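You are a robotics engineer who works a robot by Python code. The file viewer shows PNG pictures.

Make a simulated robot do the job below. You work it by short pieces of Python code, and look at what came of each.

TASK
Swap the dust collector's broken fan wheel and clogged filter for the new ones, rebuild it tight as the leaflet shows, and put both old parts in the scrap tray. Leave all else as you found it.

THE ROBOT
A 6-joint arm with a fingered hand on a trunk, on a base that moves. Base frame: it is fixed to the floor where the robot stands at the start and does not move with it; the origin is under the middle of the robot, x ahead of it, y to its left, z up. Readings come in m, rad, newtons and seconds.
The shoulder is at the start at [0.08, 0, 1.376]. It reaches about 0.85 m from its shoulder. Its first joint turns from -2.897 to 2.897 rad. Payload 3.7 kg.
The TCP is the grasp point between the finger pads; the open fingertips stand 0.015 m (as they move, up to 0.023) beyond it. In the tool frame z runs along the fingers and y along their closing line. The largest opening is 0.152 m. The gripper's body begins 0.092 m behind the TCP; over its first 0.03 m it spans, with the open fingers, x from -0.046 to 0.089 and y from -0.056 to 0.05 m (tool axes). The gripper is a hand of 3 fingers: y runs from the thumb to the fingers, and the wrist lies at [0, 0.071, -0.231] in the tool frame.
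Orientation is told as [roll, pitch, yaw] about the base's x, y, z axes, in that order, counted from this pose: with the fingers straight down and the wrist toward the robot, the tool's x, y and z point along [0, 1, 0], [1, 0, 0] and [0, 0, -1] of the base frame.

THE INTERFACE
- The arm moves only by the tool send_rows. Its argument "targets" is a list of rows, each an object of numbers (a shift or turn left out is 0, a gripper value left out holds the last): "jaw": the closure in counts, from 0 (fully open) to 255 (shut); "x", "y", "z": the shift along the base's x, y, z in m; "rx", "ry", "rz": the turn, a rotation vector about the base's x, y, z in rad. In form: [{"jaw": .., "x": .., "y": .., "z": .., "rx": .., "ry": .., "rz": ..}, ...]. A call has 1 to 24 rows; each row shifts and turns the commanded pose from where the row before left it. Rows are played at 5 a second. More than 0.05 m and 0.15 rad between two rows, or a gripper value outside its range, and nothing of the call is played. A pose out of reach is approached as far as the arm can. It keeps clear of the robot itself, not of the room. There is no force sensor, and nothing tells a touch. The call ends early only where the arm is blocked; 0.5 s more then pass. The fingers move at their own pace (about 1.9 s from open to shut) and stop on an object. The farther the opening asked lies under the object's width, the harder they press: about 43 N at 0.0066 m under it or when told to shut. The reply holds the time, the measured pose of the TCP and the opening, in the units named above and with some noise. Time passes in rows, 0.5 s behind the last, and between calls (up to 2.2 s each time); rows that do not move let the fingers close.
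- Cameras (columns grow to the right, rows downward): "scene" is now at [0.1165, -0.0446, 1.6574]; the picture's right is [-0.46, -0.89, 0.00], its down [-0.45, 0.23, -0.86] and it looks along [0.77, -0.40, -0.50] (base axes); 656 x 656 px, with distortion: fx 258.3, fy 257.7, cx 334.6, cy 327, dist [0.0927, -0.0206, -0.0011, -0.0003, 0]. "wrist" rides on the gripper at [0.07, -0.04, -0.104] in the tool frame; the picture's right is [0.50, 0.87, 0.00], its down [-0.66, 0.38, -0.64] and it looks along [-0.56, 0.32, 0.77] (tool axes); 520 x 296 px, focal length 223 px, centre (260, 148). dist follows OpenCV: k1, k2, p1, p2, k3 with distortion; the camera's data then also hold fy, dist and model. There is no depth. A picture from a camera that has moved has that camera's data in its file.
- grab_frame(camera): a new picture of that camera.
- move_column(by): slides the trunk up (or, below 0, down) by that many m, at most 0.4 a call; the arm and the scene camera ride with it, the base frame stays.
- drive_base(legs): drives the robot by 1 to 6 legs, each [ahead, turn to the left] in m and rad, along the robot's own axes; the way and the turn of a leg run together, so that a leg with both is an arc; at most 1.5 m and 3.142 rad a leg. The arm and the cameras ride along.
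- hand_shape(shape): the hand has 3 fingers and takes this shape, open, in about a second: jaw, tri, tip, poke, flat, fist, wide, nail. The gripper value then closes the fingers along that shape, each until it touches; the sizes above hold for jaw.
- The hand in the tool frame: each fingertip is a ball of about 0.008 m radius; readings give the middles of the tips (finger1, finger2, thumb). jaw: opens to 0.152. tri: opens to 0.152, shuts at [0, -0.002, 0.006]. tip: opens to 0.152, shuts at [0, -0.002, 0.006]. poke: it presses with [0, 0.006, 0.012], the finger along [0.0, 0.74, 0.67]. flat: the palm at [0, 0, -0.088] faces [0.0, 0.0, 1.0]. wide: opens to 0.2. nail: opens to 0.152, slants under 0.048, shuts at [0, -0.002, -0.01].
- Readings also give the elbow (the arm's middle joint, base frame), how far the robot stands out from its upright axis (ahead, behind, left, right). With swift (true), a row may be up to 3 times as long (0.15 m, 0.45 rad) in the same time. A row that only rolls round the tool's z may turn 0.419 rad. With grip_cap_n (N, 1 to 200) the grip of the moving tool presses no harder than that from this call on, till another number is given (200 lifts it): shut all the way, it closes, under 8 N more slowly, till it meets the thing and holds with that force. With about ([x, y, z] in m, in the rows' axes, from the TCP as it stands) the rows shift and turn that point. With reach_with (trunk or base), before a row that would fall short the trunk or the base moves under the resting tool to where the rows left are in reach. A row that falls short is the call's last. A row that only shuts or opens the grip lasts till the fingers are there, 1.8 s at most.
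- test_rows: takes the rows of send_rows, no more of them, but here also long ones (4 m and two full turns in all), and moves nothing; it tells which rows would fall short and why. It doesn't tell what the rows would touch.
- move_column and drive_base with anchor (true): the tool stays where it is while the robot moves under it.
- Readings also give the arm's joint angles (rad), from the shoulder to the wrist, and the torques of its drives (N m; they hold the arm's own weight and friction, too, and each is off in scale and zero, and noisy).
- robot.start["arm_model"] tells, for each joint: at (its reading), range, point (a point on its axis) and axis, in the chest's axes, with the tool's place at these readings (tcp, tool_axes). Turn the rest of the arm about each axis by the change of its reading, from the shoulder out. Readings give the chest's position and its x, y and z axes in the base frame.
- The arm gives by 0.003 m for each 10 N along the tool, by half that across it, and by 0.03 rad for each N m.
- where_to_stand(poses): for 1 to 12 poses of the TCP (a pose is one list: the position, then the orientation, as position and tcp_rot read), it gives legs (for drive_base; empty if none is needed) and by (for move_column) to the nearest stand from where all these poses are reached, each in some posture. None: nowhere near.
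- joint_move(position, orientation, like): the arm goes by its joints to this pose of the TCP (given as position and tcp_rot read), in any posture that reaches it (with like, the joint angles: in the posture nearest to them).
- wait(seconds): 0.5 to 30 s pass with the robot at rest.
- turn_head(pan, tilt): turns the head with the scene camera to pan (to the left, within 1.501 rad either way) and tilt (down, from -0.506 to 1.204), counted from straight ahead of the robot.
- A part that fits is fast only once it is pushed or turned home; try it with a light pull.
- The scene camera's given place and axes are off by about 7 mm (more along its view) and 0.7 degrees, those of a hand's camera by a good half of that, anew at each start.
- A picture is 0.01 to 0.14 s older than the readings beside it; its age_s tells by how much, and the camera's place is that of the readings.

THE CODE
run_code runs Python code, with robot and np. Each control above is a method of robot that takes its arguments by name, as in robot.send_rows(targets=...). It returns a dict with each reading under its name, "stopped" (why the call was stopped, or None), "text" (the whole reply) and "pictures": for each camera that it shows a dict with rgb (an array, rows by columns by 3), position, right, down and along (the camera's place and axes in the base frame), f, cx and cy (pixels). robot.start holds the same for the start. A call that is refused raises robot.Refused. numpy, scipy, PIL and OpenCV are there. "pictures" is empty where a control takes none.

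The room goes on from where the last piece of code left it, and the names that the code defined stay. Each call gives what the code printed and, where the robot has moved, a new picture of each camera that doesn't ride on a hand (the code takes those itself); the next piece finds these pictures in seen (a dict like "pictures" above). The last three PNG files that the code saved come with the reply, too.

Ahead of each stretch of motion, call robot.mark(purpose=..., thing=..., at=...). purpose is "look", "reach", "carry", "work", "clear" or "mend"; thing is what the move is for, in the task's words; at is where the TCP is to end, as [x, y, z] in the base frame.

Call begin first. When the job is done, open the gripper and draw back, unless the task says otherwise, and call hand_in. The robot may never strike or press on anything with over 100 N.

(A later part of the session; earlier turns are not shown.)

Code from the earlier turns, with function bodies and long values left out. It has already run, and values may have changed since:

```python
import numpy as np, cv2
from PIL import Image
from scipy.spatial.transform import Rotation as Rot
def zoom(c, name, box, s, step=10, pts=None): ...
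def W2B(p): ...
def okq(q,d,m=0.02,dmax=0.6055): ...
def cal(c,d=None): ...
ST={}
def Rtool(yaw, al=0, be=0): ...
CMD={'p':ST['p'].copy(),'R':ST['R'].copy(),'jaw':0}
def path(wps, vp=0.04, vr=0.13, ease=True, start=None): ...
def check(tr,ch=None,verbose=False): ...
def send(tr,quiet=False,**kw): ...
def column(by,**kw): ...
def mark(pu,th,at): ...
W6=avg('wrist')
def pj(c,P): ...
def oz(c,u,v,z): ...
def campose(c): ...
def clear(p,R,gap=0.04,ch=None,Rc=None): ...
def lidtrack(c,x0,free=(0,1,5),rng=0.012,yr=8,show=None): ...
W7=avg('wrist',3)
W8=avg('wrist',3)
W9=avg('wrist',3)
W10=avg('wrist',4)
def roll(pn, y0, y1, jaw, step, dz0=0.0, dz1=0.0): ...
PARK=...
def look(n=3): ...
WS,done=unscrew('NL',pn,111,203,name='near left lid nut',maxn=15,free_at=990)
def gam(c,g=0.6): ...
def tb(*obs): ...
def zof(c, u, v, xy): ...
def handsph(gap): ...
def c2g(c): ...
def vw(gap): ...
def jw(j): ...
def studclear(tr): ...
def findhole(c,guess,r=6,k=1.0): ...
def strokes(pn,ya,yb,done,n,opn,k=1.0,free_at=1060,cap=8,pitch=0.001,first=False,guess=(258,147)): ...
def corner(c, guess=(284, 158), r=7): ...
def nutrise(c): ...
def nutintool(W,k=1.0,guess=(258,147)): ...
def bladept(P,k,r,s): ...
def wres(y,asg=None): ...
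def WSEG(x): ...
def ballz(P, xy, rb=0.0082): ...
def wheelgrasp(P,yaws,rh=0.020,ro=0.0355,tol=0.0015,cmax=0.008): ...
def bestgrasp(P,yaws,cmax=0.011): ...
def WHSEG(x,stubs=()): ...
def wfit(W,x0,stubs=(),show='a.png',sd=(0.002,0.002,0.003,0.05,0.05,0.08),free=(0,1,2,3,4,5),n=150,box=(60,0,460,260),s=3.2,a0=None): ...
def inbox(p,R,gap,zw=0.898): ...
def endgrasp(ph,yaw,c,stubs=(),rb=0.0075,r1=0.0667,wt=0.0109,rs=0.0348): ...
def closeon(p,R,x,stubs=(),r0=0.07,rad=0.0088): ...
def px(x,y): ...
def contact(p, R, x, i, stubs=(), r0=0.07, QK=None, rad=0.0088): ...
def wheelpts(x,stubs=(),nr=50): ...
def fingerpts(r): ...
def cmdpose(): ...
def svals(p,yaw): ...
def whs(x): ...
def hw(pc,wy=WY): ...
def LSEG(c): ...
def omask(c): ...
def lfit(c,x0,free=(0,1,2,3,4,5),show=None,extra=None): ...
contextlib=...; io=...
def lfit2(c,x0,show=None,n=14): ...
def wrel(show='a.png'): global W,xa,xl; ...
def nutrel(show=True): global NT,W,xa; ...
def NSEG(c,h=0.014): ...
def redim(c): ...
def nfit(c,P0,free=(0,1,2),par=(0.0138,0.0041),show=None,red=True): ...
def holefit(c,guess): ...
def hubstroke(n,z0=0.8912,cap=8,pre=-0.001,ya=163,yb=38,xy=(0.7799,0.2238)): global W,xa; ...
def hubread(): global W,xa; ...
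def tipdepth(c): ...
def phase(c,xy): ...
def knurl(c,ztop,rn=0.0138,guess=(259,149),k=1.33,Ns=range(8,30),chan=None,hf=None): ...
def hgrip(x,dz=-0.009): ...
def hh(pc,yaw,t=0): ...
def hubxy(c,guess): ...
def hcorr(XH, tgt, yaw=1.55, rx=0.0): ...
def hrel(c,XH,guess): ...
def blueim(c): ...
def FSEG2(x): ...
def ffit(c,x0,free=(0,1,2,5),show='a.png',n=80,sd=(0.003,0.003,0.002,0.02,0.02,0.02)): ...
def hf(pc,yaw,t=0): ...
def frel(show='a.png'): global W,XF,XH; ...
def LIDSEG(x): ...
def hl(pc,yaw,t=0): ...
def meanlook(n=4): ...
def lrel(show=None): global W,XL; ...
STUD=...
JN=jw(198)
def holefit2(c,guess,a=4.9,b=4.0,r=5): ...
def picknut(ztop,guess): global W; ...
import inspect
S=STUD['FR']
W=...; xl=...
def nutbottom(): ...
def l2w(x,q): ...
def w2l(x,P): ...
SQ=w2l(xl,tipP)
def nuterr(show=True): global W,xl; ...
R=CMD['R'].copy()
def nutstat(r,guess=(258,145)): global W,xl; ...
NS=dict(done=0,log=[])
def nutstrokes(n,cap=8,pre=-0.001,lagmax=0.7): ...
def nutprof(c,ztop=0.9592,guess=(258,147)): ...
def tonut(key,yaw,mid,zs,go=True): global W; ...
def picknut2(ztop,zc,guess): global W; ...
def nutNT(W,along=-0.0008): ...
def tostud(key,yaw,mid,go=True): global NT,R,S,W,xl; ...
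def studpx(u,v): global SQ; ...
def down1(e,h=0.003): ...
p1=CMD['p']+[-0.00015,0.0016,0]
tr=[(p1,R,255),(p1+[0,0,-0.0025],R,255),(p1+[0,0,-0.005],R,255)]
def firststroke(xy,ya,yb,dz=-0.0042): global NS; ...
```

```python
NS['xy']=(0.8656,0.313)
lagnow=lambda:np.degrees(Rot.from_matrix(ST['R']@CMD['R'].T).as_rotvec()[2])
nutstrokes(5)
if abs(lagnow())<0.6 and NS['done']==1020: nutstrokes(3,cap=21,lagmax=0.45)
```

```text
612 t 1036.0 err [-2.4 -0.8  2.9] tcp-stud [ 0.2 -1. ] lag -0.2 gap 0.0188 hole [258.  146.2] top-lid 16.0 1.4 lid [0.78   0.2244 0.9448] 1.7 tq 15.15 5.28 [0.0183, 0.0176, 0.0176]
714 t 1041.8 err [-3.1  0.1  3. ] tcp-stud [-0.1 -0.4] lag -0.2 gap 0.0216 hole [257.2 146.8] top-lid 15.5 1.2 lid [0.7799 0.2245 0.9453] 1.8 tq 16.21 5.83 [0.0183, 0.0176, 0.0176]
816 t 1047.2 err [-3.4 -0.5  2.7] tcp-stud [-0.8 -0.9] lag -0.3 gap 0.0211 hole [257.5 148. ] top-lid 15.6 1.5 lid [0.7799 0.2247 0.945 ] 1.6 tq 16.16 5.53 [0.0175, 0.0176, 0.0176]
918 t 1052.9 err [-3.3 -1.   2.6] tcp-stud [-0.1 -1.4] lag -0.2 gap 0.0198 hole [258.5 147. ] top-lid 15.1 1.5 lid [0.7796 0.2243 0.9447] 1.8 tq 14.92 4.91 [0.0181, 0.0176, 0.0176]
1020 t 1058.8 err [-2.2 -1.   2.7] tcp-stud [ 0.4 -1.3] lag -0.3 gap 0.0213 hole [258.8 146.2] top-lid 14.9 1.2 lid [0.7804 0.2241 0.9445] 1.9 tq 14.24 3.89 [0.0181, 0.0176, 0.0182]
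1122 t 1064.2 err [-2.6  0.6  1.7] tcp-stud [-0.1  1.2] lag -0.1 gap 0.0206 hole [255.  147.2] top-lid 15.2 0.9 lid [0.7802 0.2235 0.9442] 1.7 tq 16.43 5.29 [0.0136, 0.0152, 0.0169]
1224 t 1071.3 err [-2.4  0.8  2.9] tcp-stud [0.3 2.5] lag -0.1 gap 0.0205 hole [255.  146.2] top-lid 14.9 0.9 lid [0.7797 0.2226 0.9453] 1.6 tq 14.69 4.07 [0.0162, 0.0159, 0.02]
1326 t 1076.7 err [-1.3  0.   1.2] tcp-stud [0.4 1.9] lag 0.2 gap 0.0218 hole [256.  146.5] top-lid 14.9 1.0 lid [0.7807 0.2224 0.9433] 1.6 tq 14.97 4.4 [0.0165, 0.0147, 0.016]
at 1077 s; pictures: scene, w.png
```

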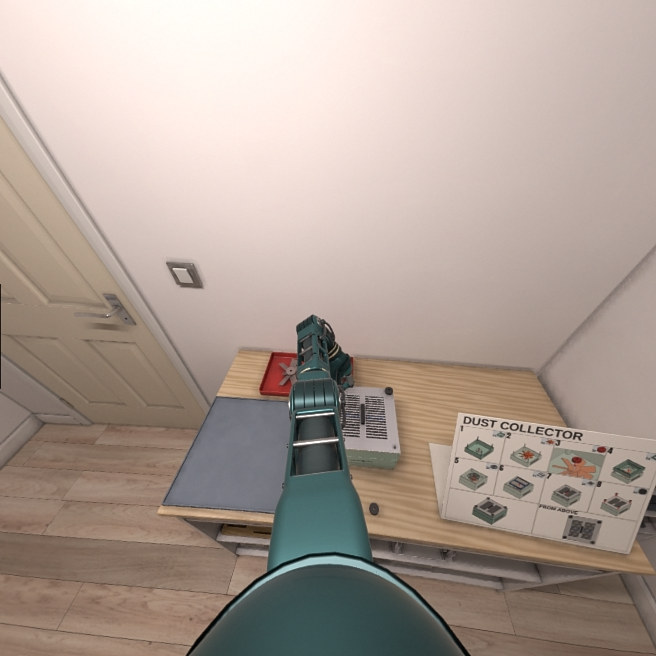

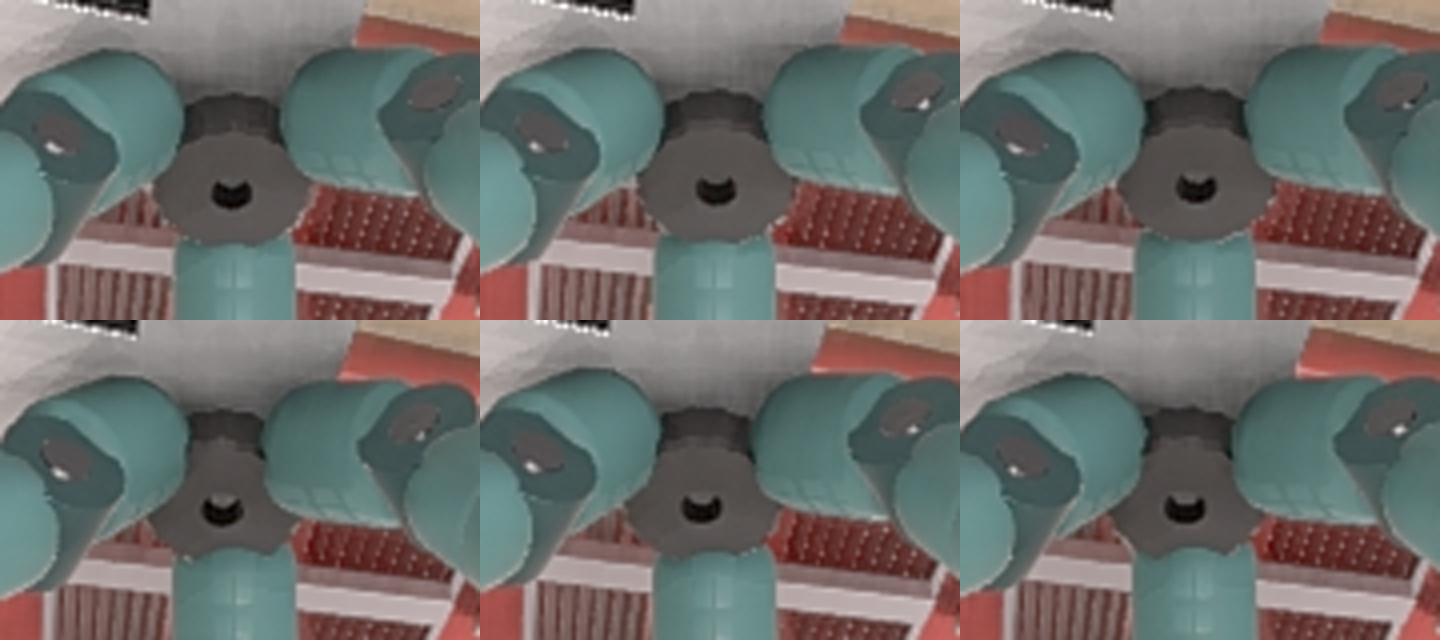

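```python
def holecrops(L,name='p.png'):
    ims=[]
    for c in L:
        h=findhole(c,(257,147),6);M=np.array([[1/14,0,h[0]-12],[0,1/14,h[1]-10]]);im=cv2.warpAffine(c['rgb'],M,(336,280),flags=cv2.INTER_CUBIC|cv2.WARP_INVERSE_MAP);ims.append(np.clip(im.astype(float)*3.2,0,255).astype(np.uint8))
    while len(ims)%4: ims.append(ims[-1]*0)
    Image.fromarray(np.vstack([np.hstack(ims[k:k+4]) for k in range(0,len(ims),4)])).save(name)
holecrops(NS['log'][1:]);print(ST['r']['joint torques'],ST['r']['fingertips']);zoom(gam(W),'a.png',(190,90,330,200),8,10)
```

```text
[0.42, 14.97, -1.68, 4.4, -1.12, -1.21, -0.04] [[0.0143, 0.0082, 0.0047], [-0.0129, 0.0071, 0.0046], [-0.0003, -0.016, 0.0051]]
at 1077 s; pictures: p.png, a.png
```

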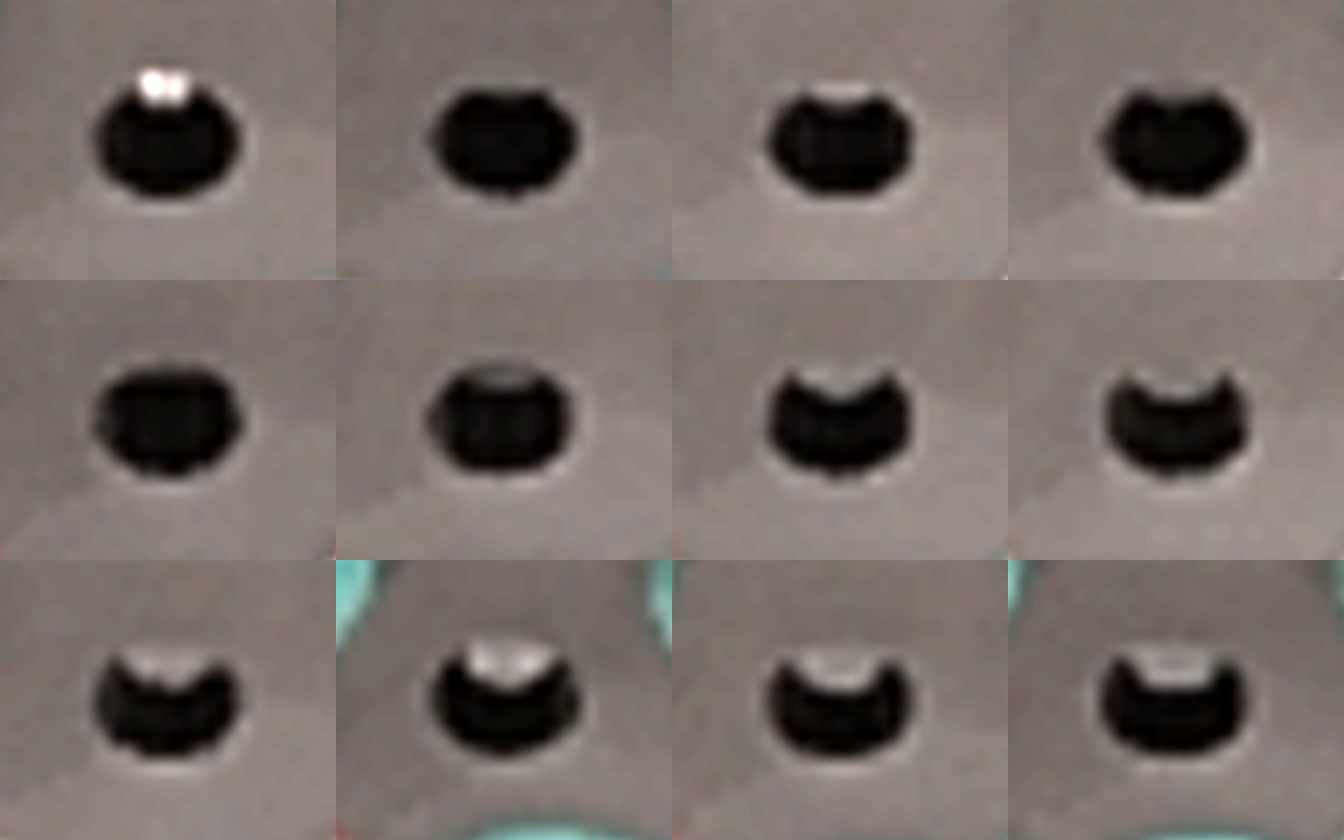

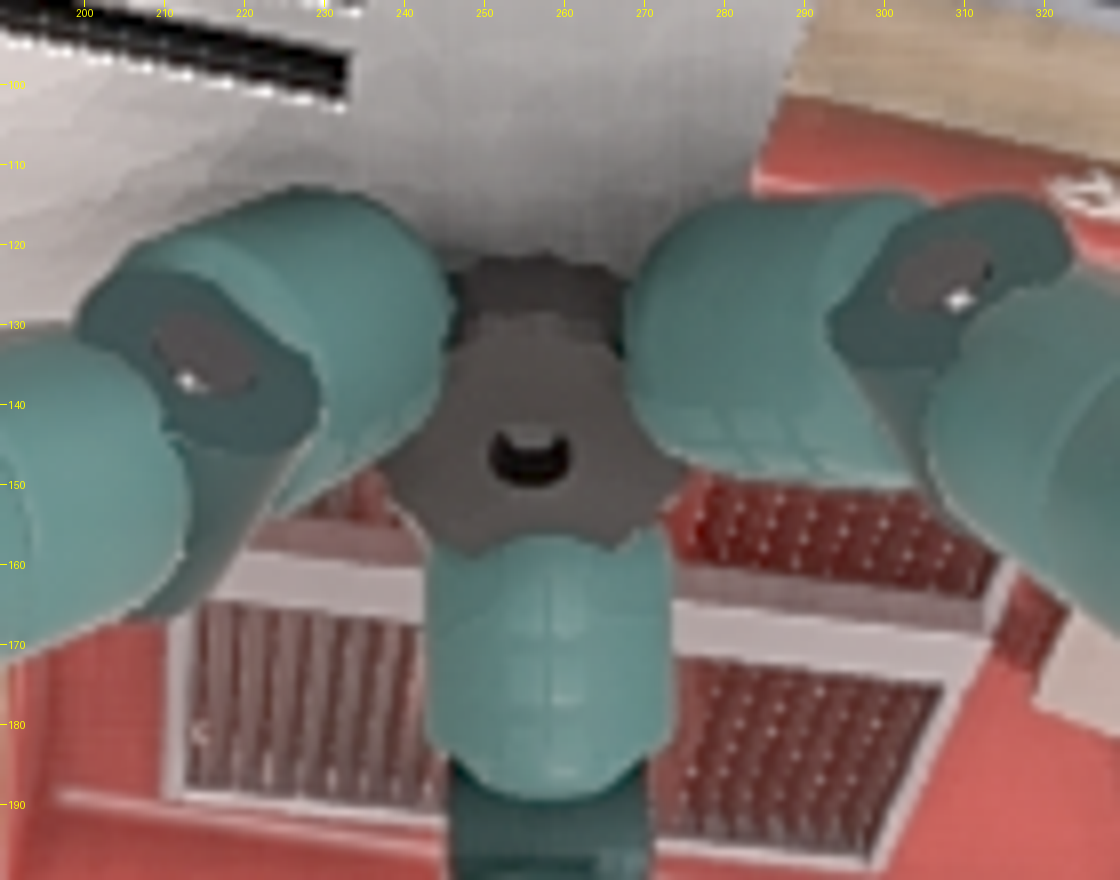

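```python
s=l2w(xl,SQ);print(s);NS['xy']=(0.8654,0.3113)
nutstrokes(1,cap=20,lagmax=0.45);holecrops(NS['log'][-8:]);print(ST['r']['joint torques'])
```

```text
[0.86393245 0.31106844 0.95312735]
1428 t 1082.3 err [-4.8 -0.4  2.3] tcp-stud [-3.1  0.2] lag -0.3 gap 0.02 hole [257.5 151.5] top-lid 15.0 1.0 lid [0.7803 0.2224 0.9444] 1.4 tq 17.62 6.35 [0.0126, 0.0174, 0.012]
[0.41, 17.62, -1.59, 6.35, -1.28, 0.32, 0.48]
at 1082 s; pictures: scene, w.png, p.png
```

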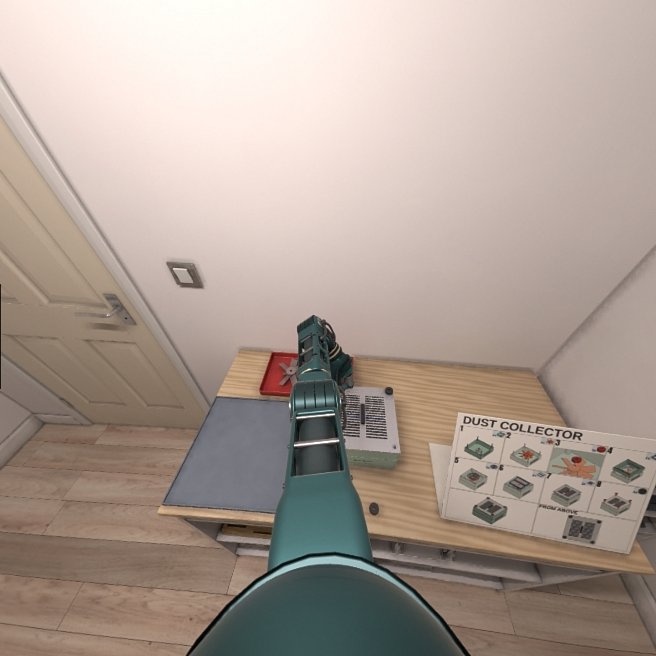

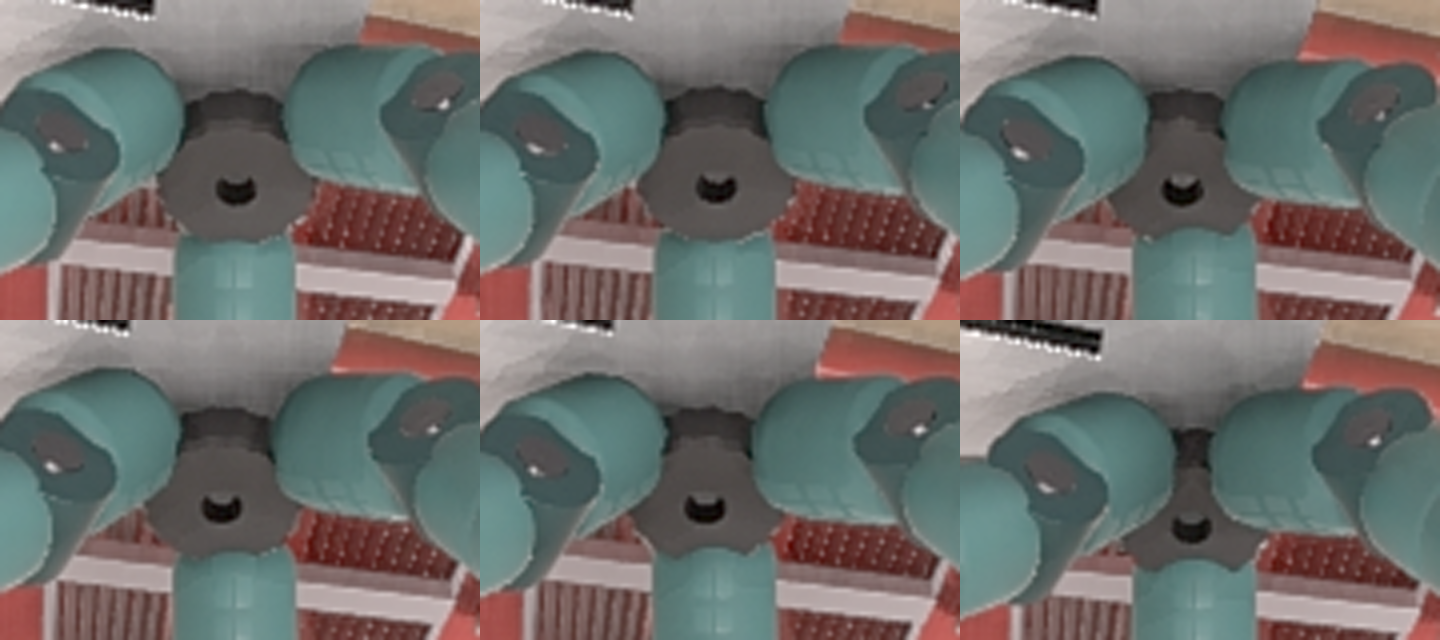

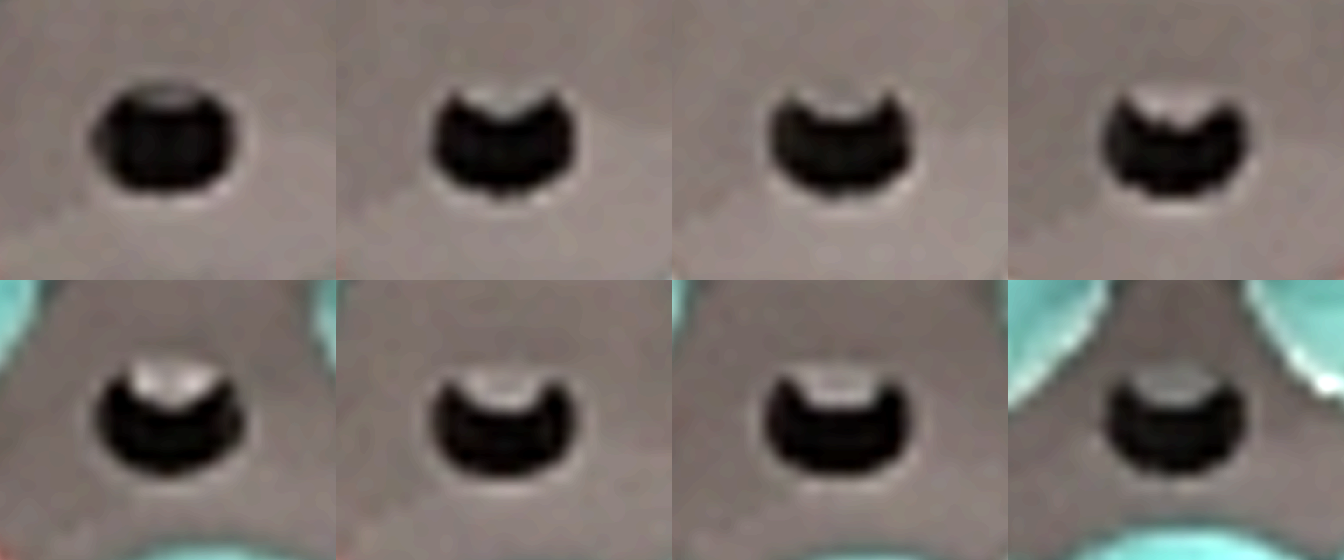

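```python
LOGFL=NS['log'];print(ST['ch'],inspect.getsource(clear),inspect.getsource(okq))
ch=ST['ch'].copy();ch[2]=1.478
for key,yaws in (('NL',(150,160,166,176)),('NR',(130,140,150,160))):
    for y in yaws:
        P=PARK[key];print(key,y,end=' ');check([(np.r_[P[:2],z],Rtool(y),JN) for z in (0.847,0.9,0.95,1.0)],ch=ch)
for key,ya,yb in (('NL',176,92),('NR',150,60)):
    check(roll(np.r_[STUD[key][:2],0.955],ya,yb,255,0.26)+[(np.r_[STUD[key][:2],1.0],Rtool(ya),255)],ch=ch)
```

```text
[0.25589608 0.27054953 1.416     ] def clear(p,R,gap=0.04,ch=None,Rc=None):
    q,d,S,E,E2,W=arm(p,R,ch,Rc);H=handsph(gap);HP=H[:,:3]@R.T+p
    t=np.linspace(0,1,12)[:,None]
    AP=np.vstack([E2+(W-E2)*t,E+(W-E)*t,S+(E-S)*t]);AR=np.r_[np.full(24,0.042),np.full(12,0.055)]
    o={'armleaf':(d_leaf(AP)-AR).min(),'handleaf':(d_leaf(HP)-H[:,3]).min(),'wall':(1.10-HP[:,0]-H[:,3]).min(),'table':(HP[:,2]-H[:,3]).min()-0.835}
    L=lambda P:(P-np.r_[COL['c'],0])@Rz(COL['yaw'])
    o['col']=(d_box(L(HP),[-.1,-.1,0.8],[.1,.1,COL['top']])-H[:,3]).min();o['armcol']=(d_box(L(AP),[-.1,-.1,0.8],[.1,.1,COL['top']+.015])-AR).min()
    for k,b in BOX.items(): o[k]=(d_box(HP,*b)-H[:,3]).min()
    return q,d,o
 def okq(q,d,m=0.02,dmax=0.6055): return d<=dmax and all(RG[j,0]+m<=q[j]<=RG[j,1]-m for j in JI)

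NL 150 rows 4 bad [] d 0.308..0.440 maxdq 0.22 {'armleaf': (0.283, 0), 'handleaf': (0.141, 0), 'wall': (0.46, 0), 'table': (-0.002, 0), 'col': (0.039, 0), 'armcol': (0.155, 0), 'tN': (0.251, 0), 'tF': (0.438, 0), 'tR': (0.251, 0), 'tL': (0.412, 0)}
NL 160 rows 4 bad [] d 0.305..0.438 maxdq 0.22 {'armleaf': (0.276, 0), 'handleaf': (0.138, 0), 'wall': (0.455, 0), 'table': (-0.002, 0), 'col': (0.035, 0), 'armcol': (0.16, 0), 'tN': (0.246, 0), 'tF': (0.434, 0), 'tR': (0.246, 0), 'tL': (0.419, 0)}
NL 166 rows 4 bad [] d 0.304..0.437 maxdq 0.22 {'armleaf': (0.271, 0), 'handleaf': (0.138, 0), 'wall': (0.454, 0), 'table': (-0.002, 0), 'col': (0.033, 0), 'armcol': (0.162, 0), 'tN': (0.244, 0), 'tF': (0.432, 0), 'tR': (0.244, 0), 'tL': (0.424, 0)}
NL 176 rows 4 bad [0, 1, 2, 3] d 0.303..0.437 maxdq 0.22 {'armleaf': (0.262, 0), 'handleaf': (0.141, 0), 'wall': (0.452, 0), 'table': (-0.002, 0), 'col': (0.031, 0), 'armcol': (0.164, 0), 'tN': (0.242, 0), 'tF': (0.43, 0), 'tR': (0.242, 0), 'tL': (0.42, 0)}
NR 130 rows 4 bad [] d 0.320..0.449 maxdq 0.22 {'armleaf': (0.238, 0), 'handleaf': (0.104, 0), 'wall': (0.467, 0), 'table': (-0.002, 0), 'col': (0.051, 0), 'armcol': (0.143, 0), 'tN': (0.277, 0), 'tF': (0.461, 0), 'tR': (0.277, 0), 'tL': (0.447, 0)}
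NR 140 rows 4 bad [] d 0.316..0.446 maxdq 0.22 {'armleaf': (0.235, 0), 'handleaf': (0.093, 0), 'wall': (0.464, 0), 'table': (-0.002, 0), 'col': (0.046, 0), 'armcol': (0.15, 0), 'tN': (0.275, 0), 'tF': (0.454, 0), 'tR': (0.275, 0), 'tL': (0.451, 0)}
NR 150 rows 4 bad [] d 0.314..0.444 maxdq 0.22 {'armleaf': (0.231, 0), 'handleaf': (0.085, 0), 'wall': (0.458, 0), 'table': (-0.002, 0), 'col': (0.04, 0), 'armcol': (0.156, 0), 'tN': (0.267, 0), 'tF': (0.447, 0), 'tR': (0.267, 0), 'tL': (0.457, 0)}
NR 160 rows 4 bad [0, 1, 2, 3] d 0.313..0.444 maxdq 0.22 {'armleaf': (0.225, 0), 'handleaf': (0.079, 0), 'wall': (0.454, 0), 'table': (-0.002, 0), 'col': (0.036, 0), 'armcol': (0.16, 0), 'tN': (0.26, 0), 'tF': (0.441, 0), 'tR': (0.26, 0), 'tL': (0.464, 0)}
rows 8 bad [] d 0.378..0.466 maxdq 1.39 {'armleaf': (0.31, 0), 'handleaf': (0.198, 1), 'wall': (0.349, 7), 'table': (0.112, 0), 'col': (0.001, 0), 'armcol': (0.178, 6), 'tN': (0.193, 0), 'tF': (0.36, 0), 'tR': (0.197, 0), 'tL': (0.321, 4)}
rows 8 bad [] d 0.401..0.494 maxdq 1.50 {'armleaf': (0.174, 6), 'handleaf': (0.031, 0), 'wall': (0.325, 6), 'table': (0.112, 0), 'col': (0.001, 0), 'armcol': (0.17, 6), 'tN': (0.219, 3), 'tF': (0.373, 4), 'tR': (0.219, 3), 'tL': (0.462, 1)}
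at 1082 s; pictures: none, as the robot has not moved
```

```python
mark('clear','tightened lid nut',CMD['p']+[0,0,0.06]);send([(CMD['p'].copy(),CMD['R'].copy(),JN)],quiet=True,grip_cap_n=8);W0=look()
column(0.06);W=look();print(ST['ch']);xl=lidtrack(W,xl,free=(0,1,2,5),rng=0.004,yr=1.5)
zoom(gam(W0),'a.png',(190,90,330,200),8,10);zoom(gam(W),'w.png',(0,0,520,296),2.5,20)
```

```text
t 1085.1 p [0.8629 0.3103 1.0194] err mm [-2.5 -1.   3. ] fk-cam [ 0.6 -1.1 -0.6] deg [ 0.1  0.  -0.4] gap 0.0341 tq [-1.3, 16.84, -1.71, 6.03, -0.69, -0.23, -0.05]
[0.25802991 0.26915426 1.4754    ]
lid [0.7805 0.2229 0.9461] deg [ 0.23 -0.14  1.28] corr -0.91
at 1085 s; pictures: scene, a.png, w.png
```

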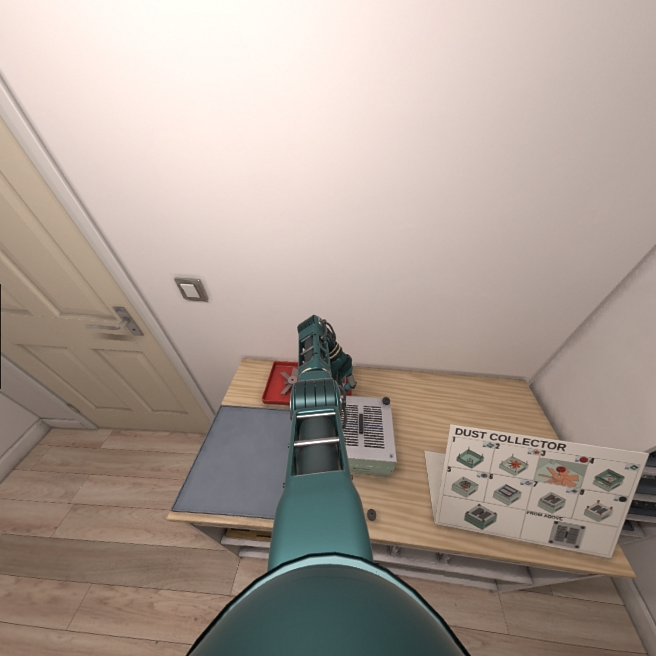

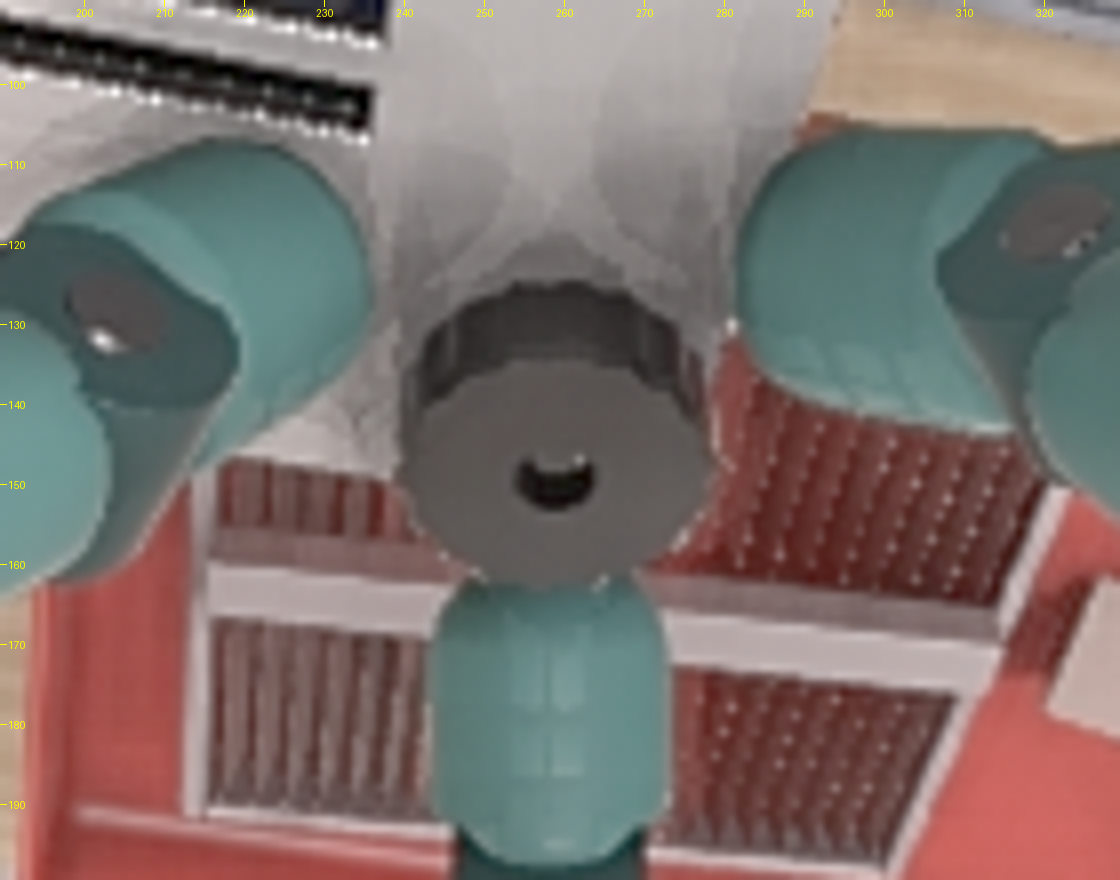

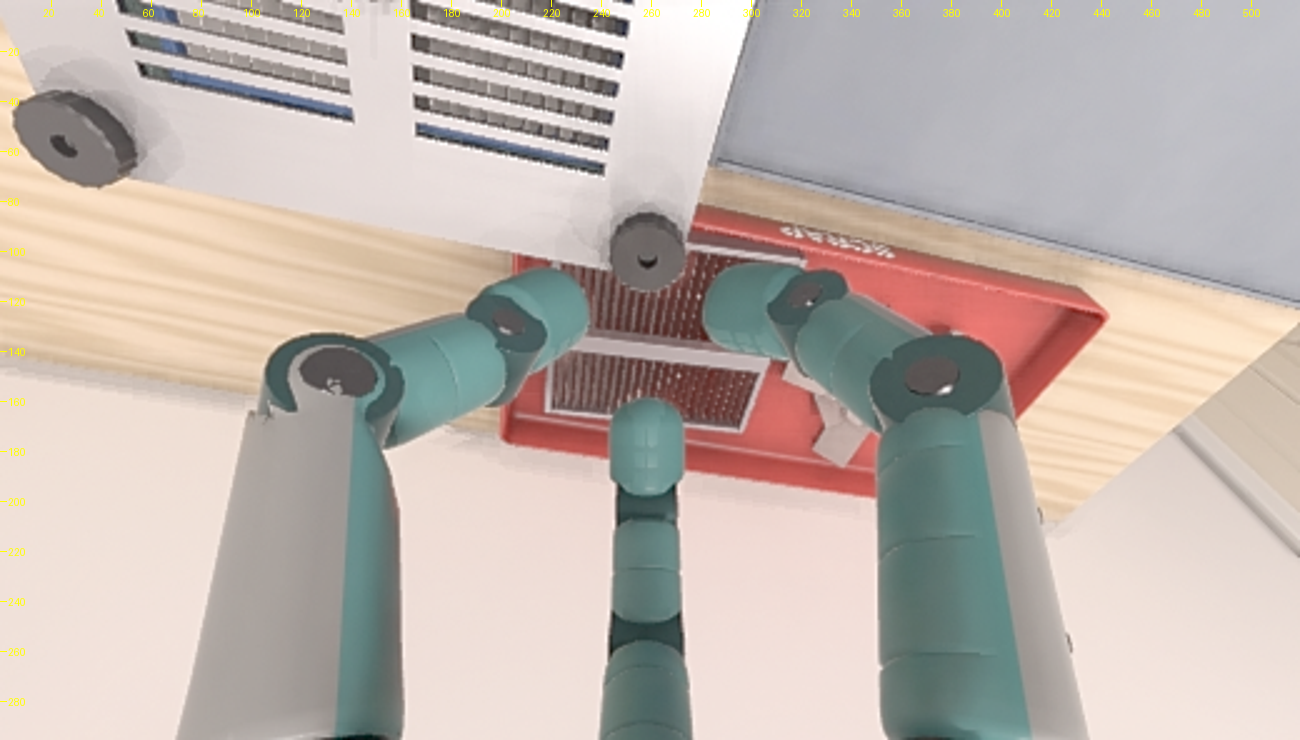

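```python
W1=W;zoom(gam(W1),'a.png',(238,78,280,120),22,2);zoom(gam(W1),'b.png',(0,30,60,80),18,2)
with contextlib.redirect_stdout(io.StringIO()): x0_=lidtrack(W0,xl,free=(0,1,2,5),rng=0.002,yr=1.5)
print(x0_,xl)
```

```text
[ 0.78065467  0.22170639  0.94497962  0.00400528 -0.0025      0.02466563] [ 0.78047512  0.22286453  0.94609476  0.00400528 -0.0025      0.02231489]
at 1085 s; pictures: a.png, b.png
```

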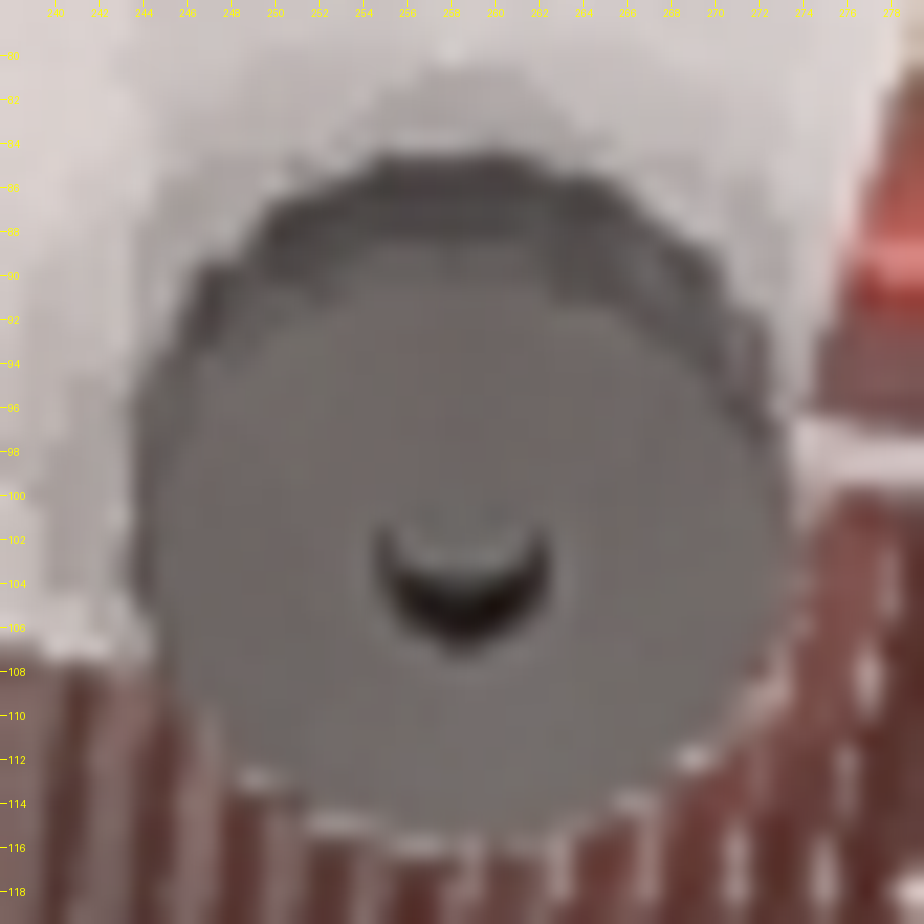

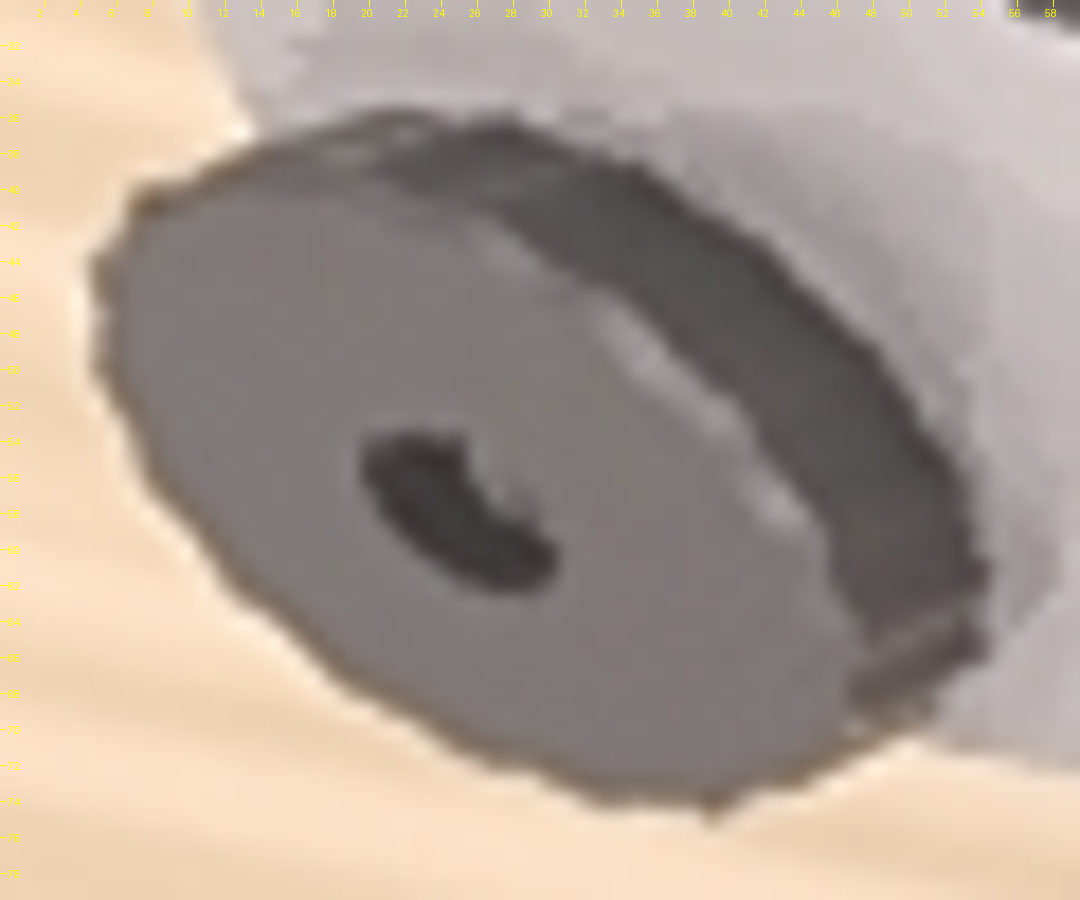

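```python
def depth(c,far,stud,zt=0.9595):
    A=oz(c,*far,zt);B=oz(c,*stud,zt);o=W2B(cal(c)['position']);t=np.linalg.norm((B-o)[:2])/(o[2]-zt);d=np.linalg.norm(A-B);return round((d-0.0012)/t*1e3,2),round(t,2),round(d*1e3,2)
print('FL',depth(W1,(258.5,106.8),(258.5,103.3)),depth(W0,(258.7,153.4),(258.7,148.6)),'FR',depth(W1,(23.0,60.0),(26.0,57.2)))
for nm,(a,b) in dict(FL=((W0,258.7,149.5),(W1,258.5,103.3))).items():
    P=tb(a,b)[0];print(nm,P,P[2]-(x0_[2]+xl[2])/2)
for k,px,q in (('FL',(258.5,103.3),(0.0856,0.0864)),('FR',(25.2,57.7),(0.0862,-0.087))):
    s=l2w(xl,np.r_[q,0]);print(k,zof(W1,*px,s[:2])[0]-s[2],zof(W1,*px,s[:2])[1])
```

```text
FL (np.float64(3.8), np.float64(0.55), np.float64(3.28)) (np.float64(3.36), np.float64(0.85), np.float64(4.05)) FR (np.float64(2.65), np.float64(1.06), np.float64(4.01))
FL [0.8641034  0.31081214 0.95974533] 0.014208136233063606
FL 0.012943814766195327 0.2
FR 0.012031906454106123 0.2
at 1085 s; pictures: none, as the robot has not moved
```

```python
def ispic(c): return isinstance(c,dict) and 'rgb' in c and c['rgb'].shape[0]==296
found=[]
for k,v in list(globals().items()):
    L=[v] if ispic(v) else ([c for c in v if ispic(c)] if isinstance(v,(list,tuple)) else ([c for c in v.values() if ispic(c)] if isinstance(v,dict) else []))
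    if L:
        try:
            p,Rr=campose(L[0]);found.append((k,len(L),np.round(p,3).tolist(),round(float(np.degrees(np.arctan2(Rr[1,1],Rr[0,1]))%360))))
        except Exception as ex: pass
for f in found: print(f)
```

```text
('w', 1, [0.433, 0.415, 1.029], 15)
('W0', 1, [0.862, 0.31, 0.961], 74)
('a', 1, [0.862, 0.31, 0.961], 74)
('b', 1, [0.863, 0.31, 1.019], 74)
('c', 1, [0.604, 0.089, 0.854], 128)
('W1', 1, [0.863, 0.31, 1.019], 74)
('ST', 1, [0.863, 0.311, 1.02], 74)
('W2', 1, [0.777, 0.229, 0.937], 154)
('W3', 1, [0.734, -0.051, 1.133], 119)
('c0', 1, [0.606, 0.091, 0.885], 128)
('Wa', 1, [0.807, 0.431, 0.854], 163)
('Wb', 1, [0.779, 0.225, 0.915], 163)
('W5', 1, [0.715, -0.224, 1.087], 121)
('W6', 1, [0.842, 0.157, 0.998], 78)
('W7', 1, [0.87, 0.148, 0.963], 78)
('W8', 1, [0.87, 0.148, 0.963], 78)
('W9', 1, [0.869, 0.147, 0.963], 124)
('W10', 1, [0.87, 0.148, 0.962], 177)
('Wn', 1, [0.89, 0.107, 0.997], 144)
('WS', 12, [0.686, 0.305, 0.964], 203)
('Wo', 1, [0.871, 0.146, 0.963], 78)
('Wp', 1, [0.807, 0.431, 0.853], 163)
('W', 1, [0.863, 0.31, 1.019], 74)
('outs', 9, [0.781, 0.226, 0.894], 163)
('W90', 1, [0.261, 0.715, 1.174], 240)
('WB0', 1, [0.773, 0.214, 1.175], 152)
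('Wg', 1, [0.603, 0.089, 0.85], 128)
('WF1', 1, [0.829, 0.132, 0.998], 127)
('WF2', 1, [0.782, 0.219, 0.982], 124)
('WG1', 1, [0.839, 0.25, 0.987], 146)
('WG2', 1, [0.778, 0.229, 0.95], 154)
('WGP', 1, [0.606, 0.09, 0.852], 128)
('WH0', 1, [0.778, 0.215, 0.984], 154)
('WH1', 1, [0.773, 0.272, 0.916], 154)
('WH2', 1, [0.782, 0.223, 0.943], 155)
('WH3', 1, [0.778, 0.217, 0.993], 153)
('WH4', 1, [0.772, 0.267, 1.008], 153)
('WH5', 1, [0.774, 0.275, 1.01], 154)
('WN0', 1, [0.909, 0.042, 0.978], 140)
('WN1', 1, [0.795, 0.207, 0.972], 85)
('WN2', 1, [0.78, 0.227, 0.913], 52)
('HUBREF', 3, [0.778, 0.226, 0.892], 38)
('WHUBP', 1, [0.807, 0.431, 0.853], 163)
('WW1', 1, [0.77, 0.222, 0.903], 157)
('W_hi', 1, [0.97, 0.498, 1.086], 180)
('Wg2', 1, [0.779, 0.222, 0.954], 140)
('Wl', 1, [0.78, 0.214, 0.98], 150)
('LOGFL', 14, [0.862, 0.312, 0.963], 74)
at 1085 s; pictures: none, as the robot has not moved
```

```python
holecrops([W7,W8,W9,W10,W0,LOGFL[-1],LOGFL[-2],LOGFL[-4],WS[0],WS[1],WS[2],WS[3]]);zoom(gam(W7),'a.png',(190,90,330,200),8,10);zoom(gam(W6),'b.png',(238,88,280,135),20,2)
```

```text
at 1085 s; pictures: p.png, a.png, b.png
```

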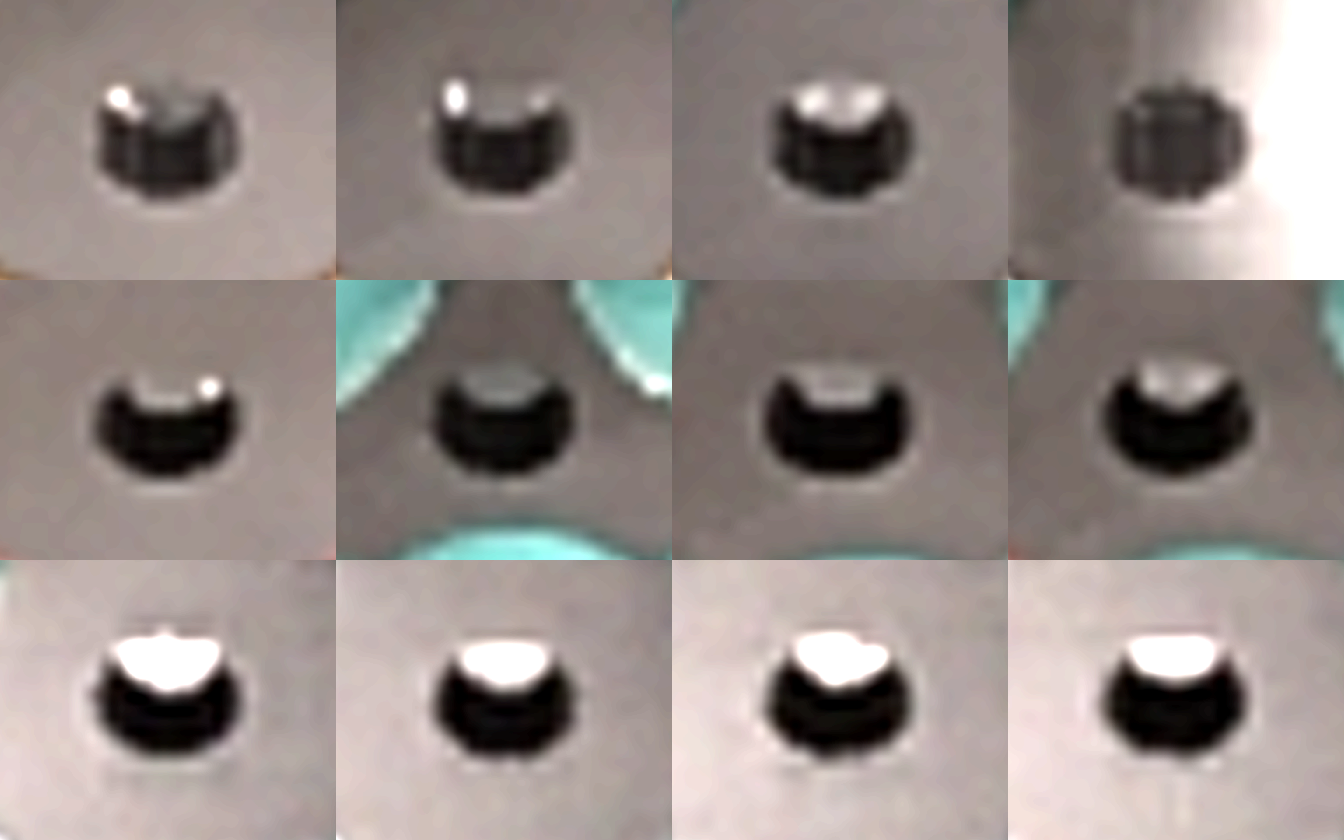

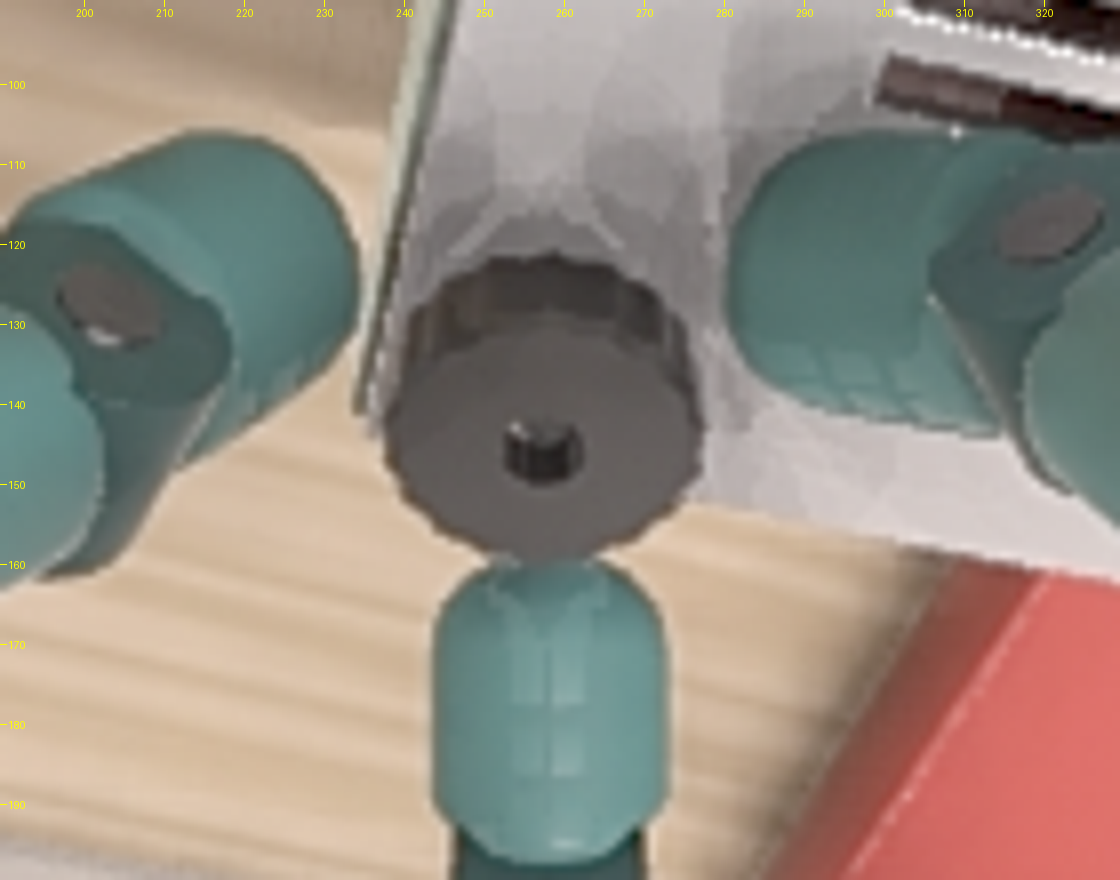

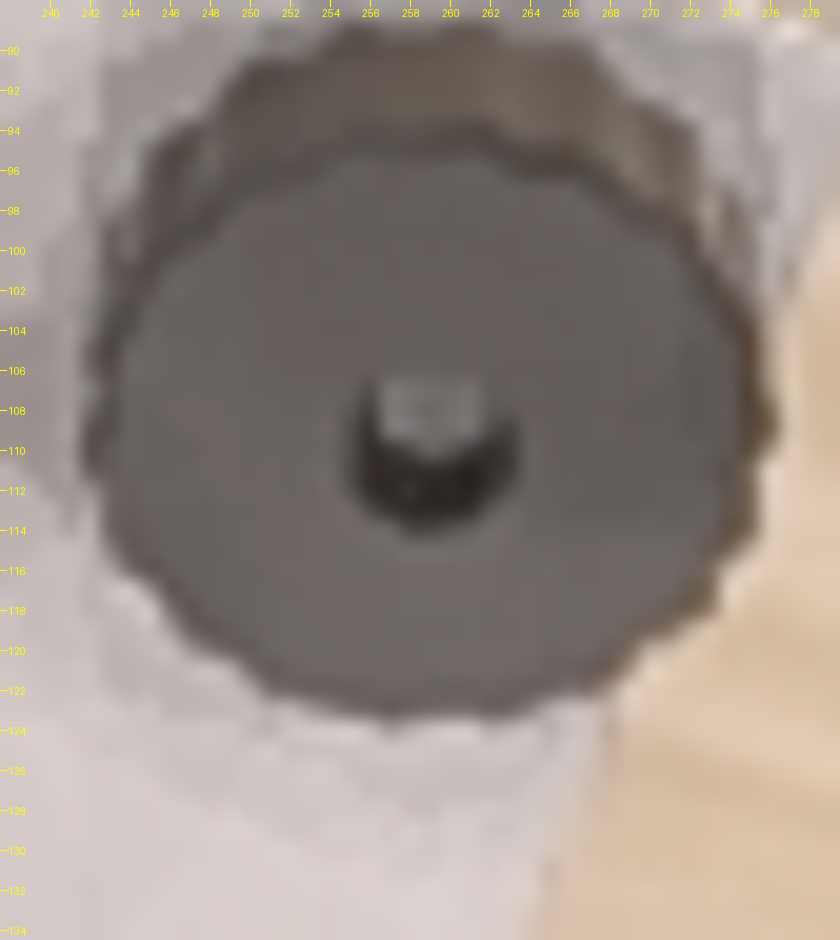

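```python
def tonut2(key,yaw,mid,zs,go=True):
    global W
    P=PARK[key];R=Rtool(yaw);ph=np.r_[P[:2],zs+0.042]
    t2=path([(p,Rtool(y),JN) for p,y in mid]+[(ph+[0,0,0.05],R,JN),(ph,R,JN)],vp=0.042)
    bad=check(t2);studclear(t2)
    if bad or not go: return
    mark('reach','next black lid nut',np.r_[P[:2],zs+0.014]);send(t2,grip_cap_n=8);W=look();g=pj(W,np.r_[P[:2],zs+0.012][None])[0];print('expected px',g)
    zoom(gam(W),'w.png',(200,80,320,170),9,10,pts=[g])
PARK['NL']=PARK['NL']+[0.002,0,0]
tonut2('NL',164,[([0.73,0.28,1.02],125),([0.615,0.252,0.995],160)],0.8332)
```

```text
rows 16 bad [] d 0.330..0.590 maxdq 0.27 {'armleaf': (0.28, 15), 'handleaf': (0.142, 15), 'wall': (0.178, 0), 'table': (0.026, 15), 'col': (0.032, 14), 'armcol': (0.177, 15), 'tN': (0.144, 0), 'tF': (0.234, 0), 'tR': (0.149, 0), 'tL': (0.3, 0)}
studs/walls (0.036, 15)
t 1088.8 p [0.5804 0.2455 0.8782] err mm [-1.5  0.4  3. ] fk-cam [ 1.  -0.3  1.3] deg [-0.2  0.3 -0.2] gap 0.0341 tq [-0.94, 1.81, -1.64, 6.34, -0.21, 0.75, 0.0]
expected px [255.93022939 118.82987172]
at 1089 s; pictures: scene, w.png
```

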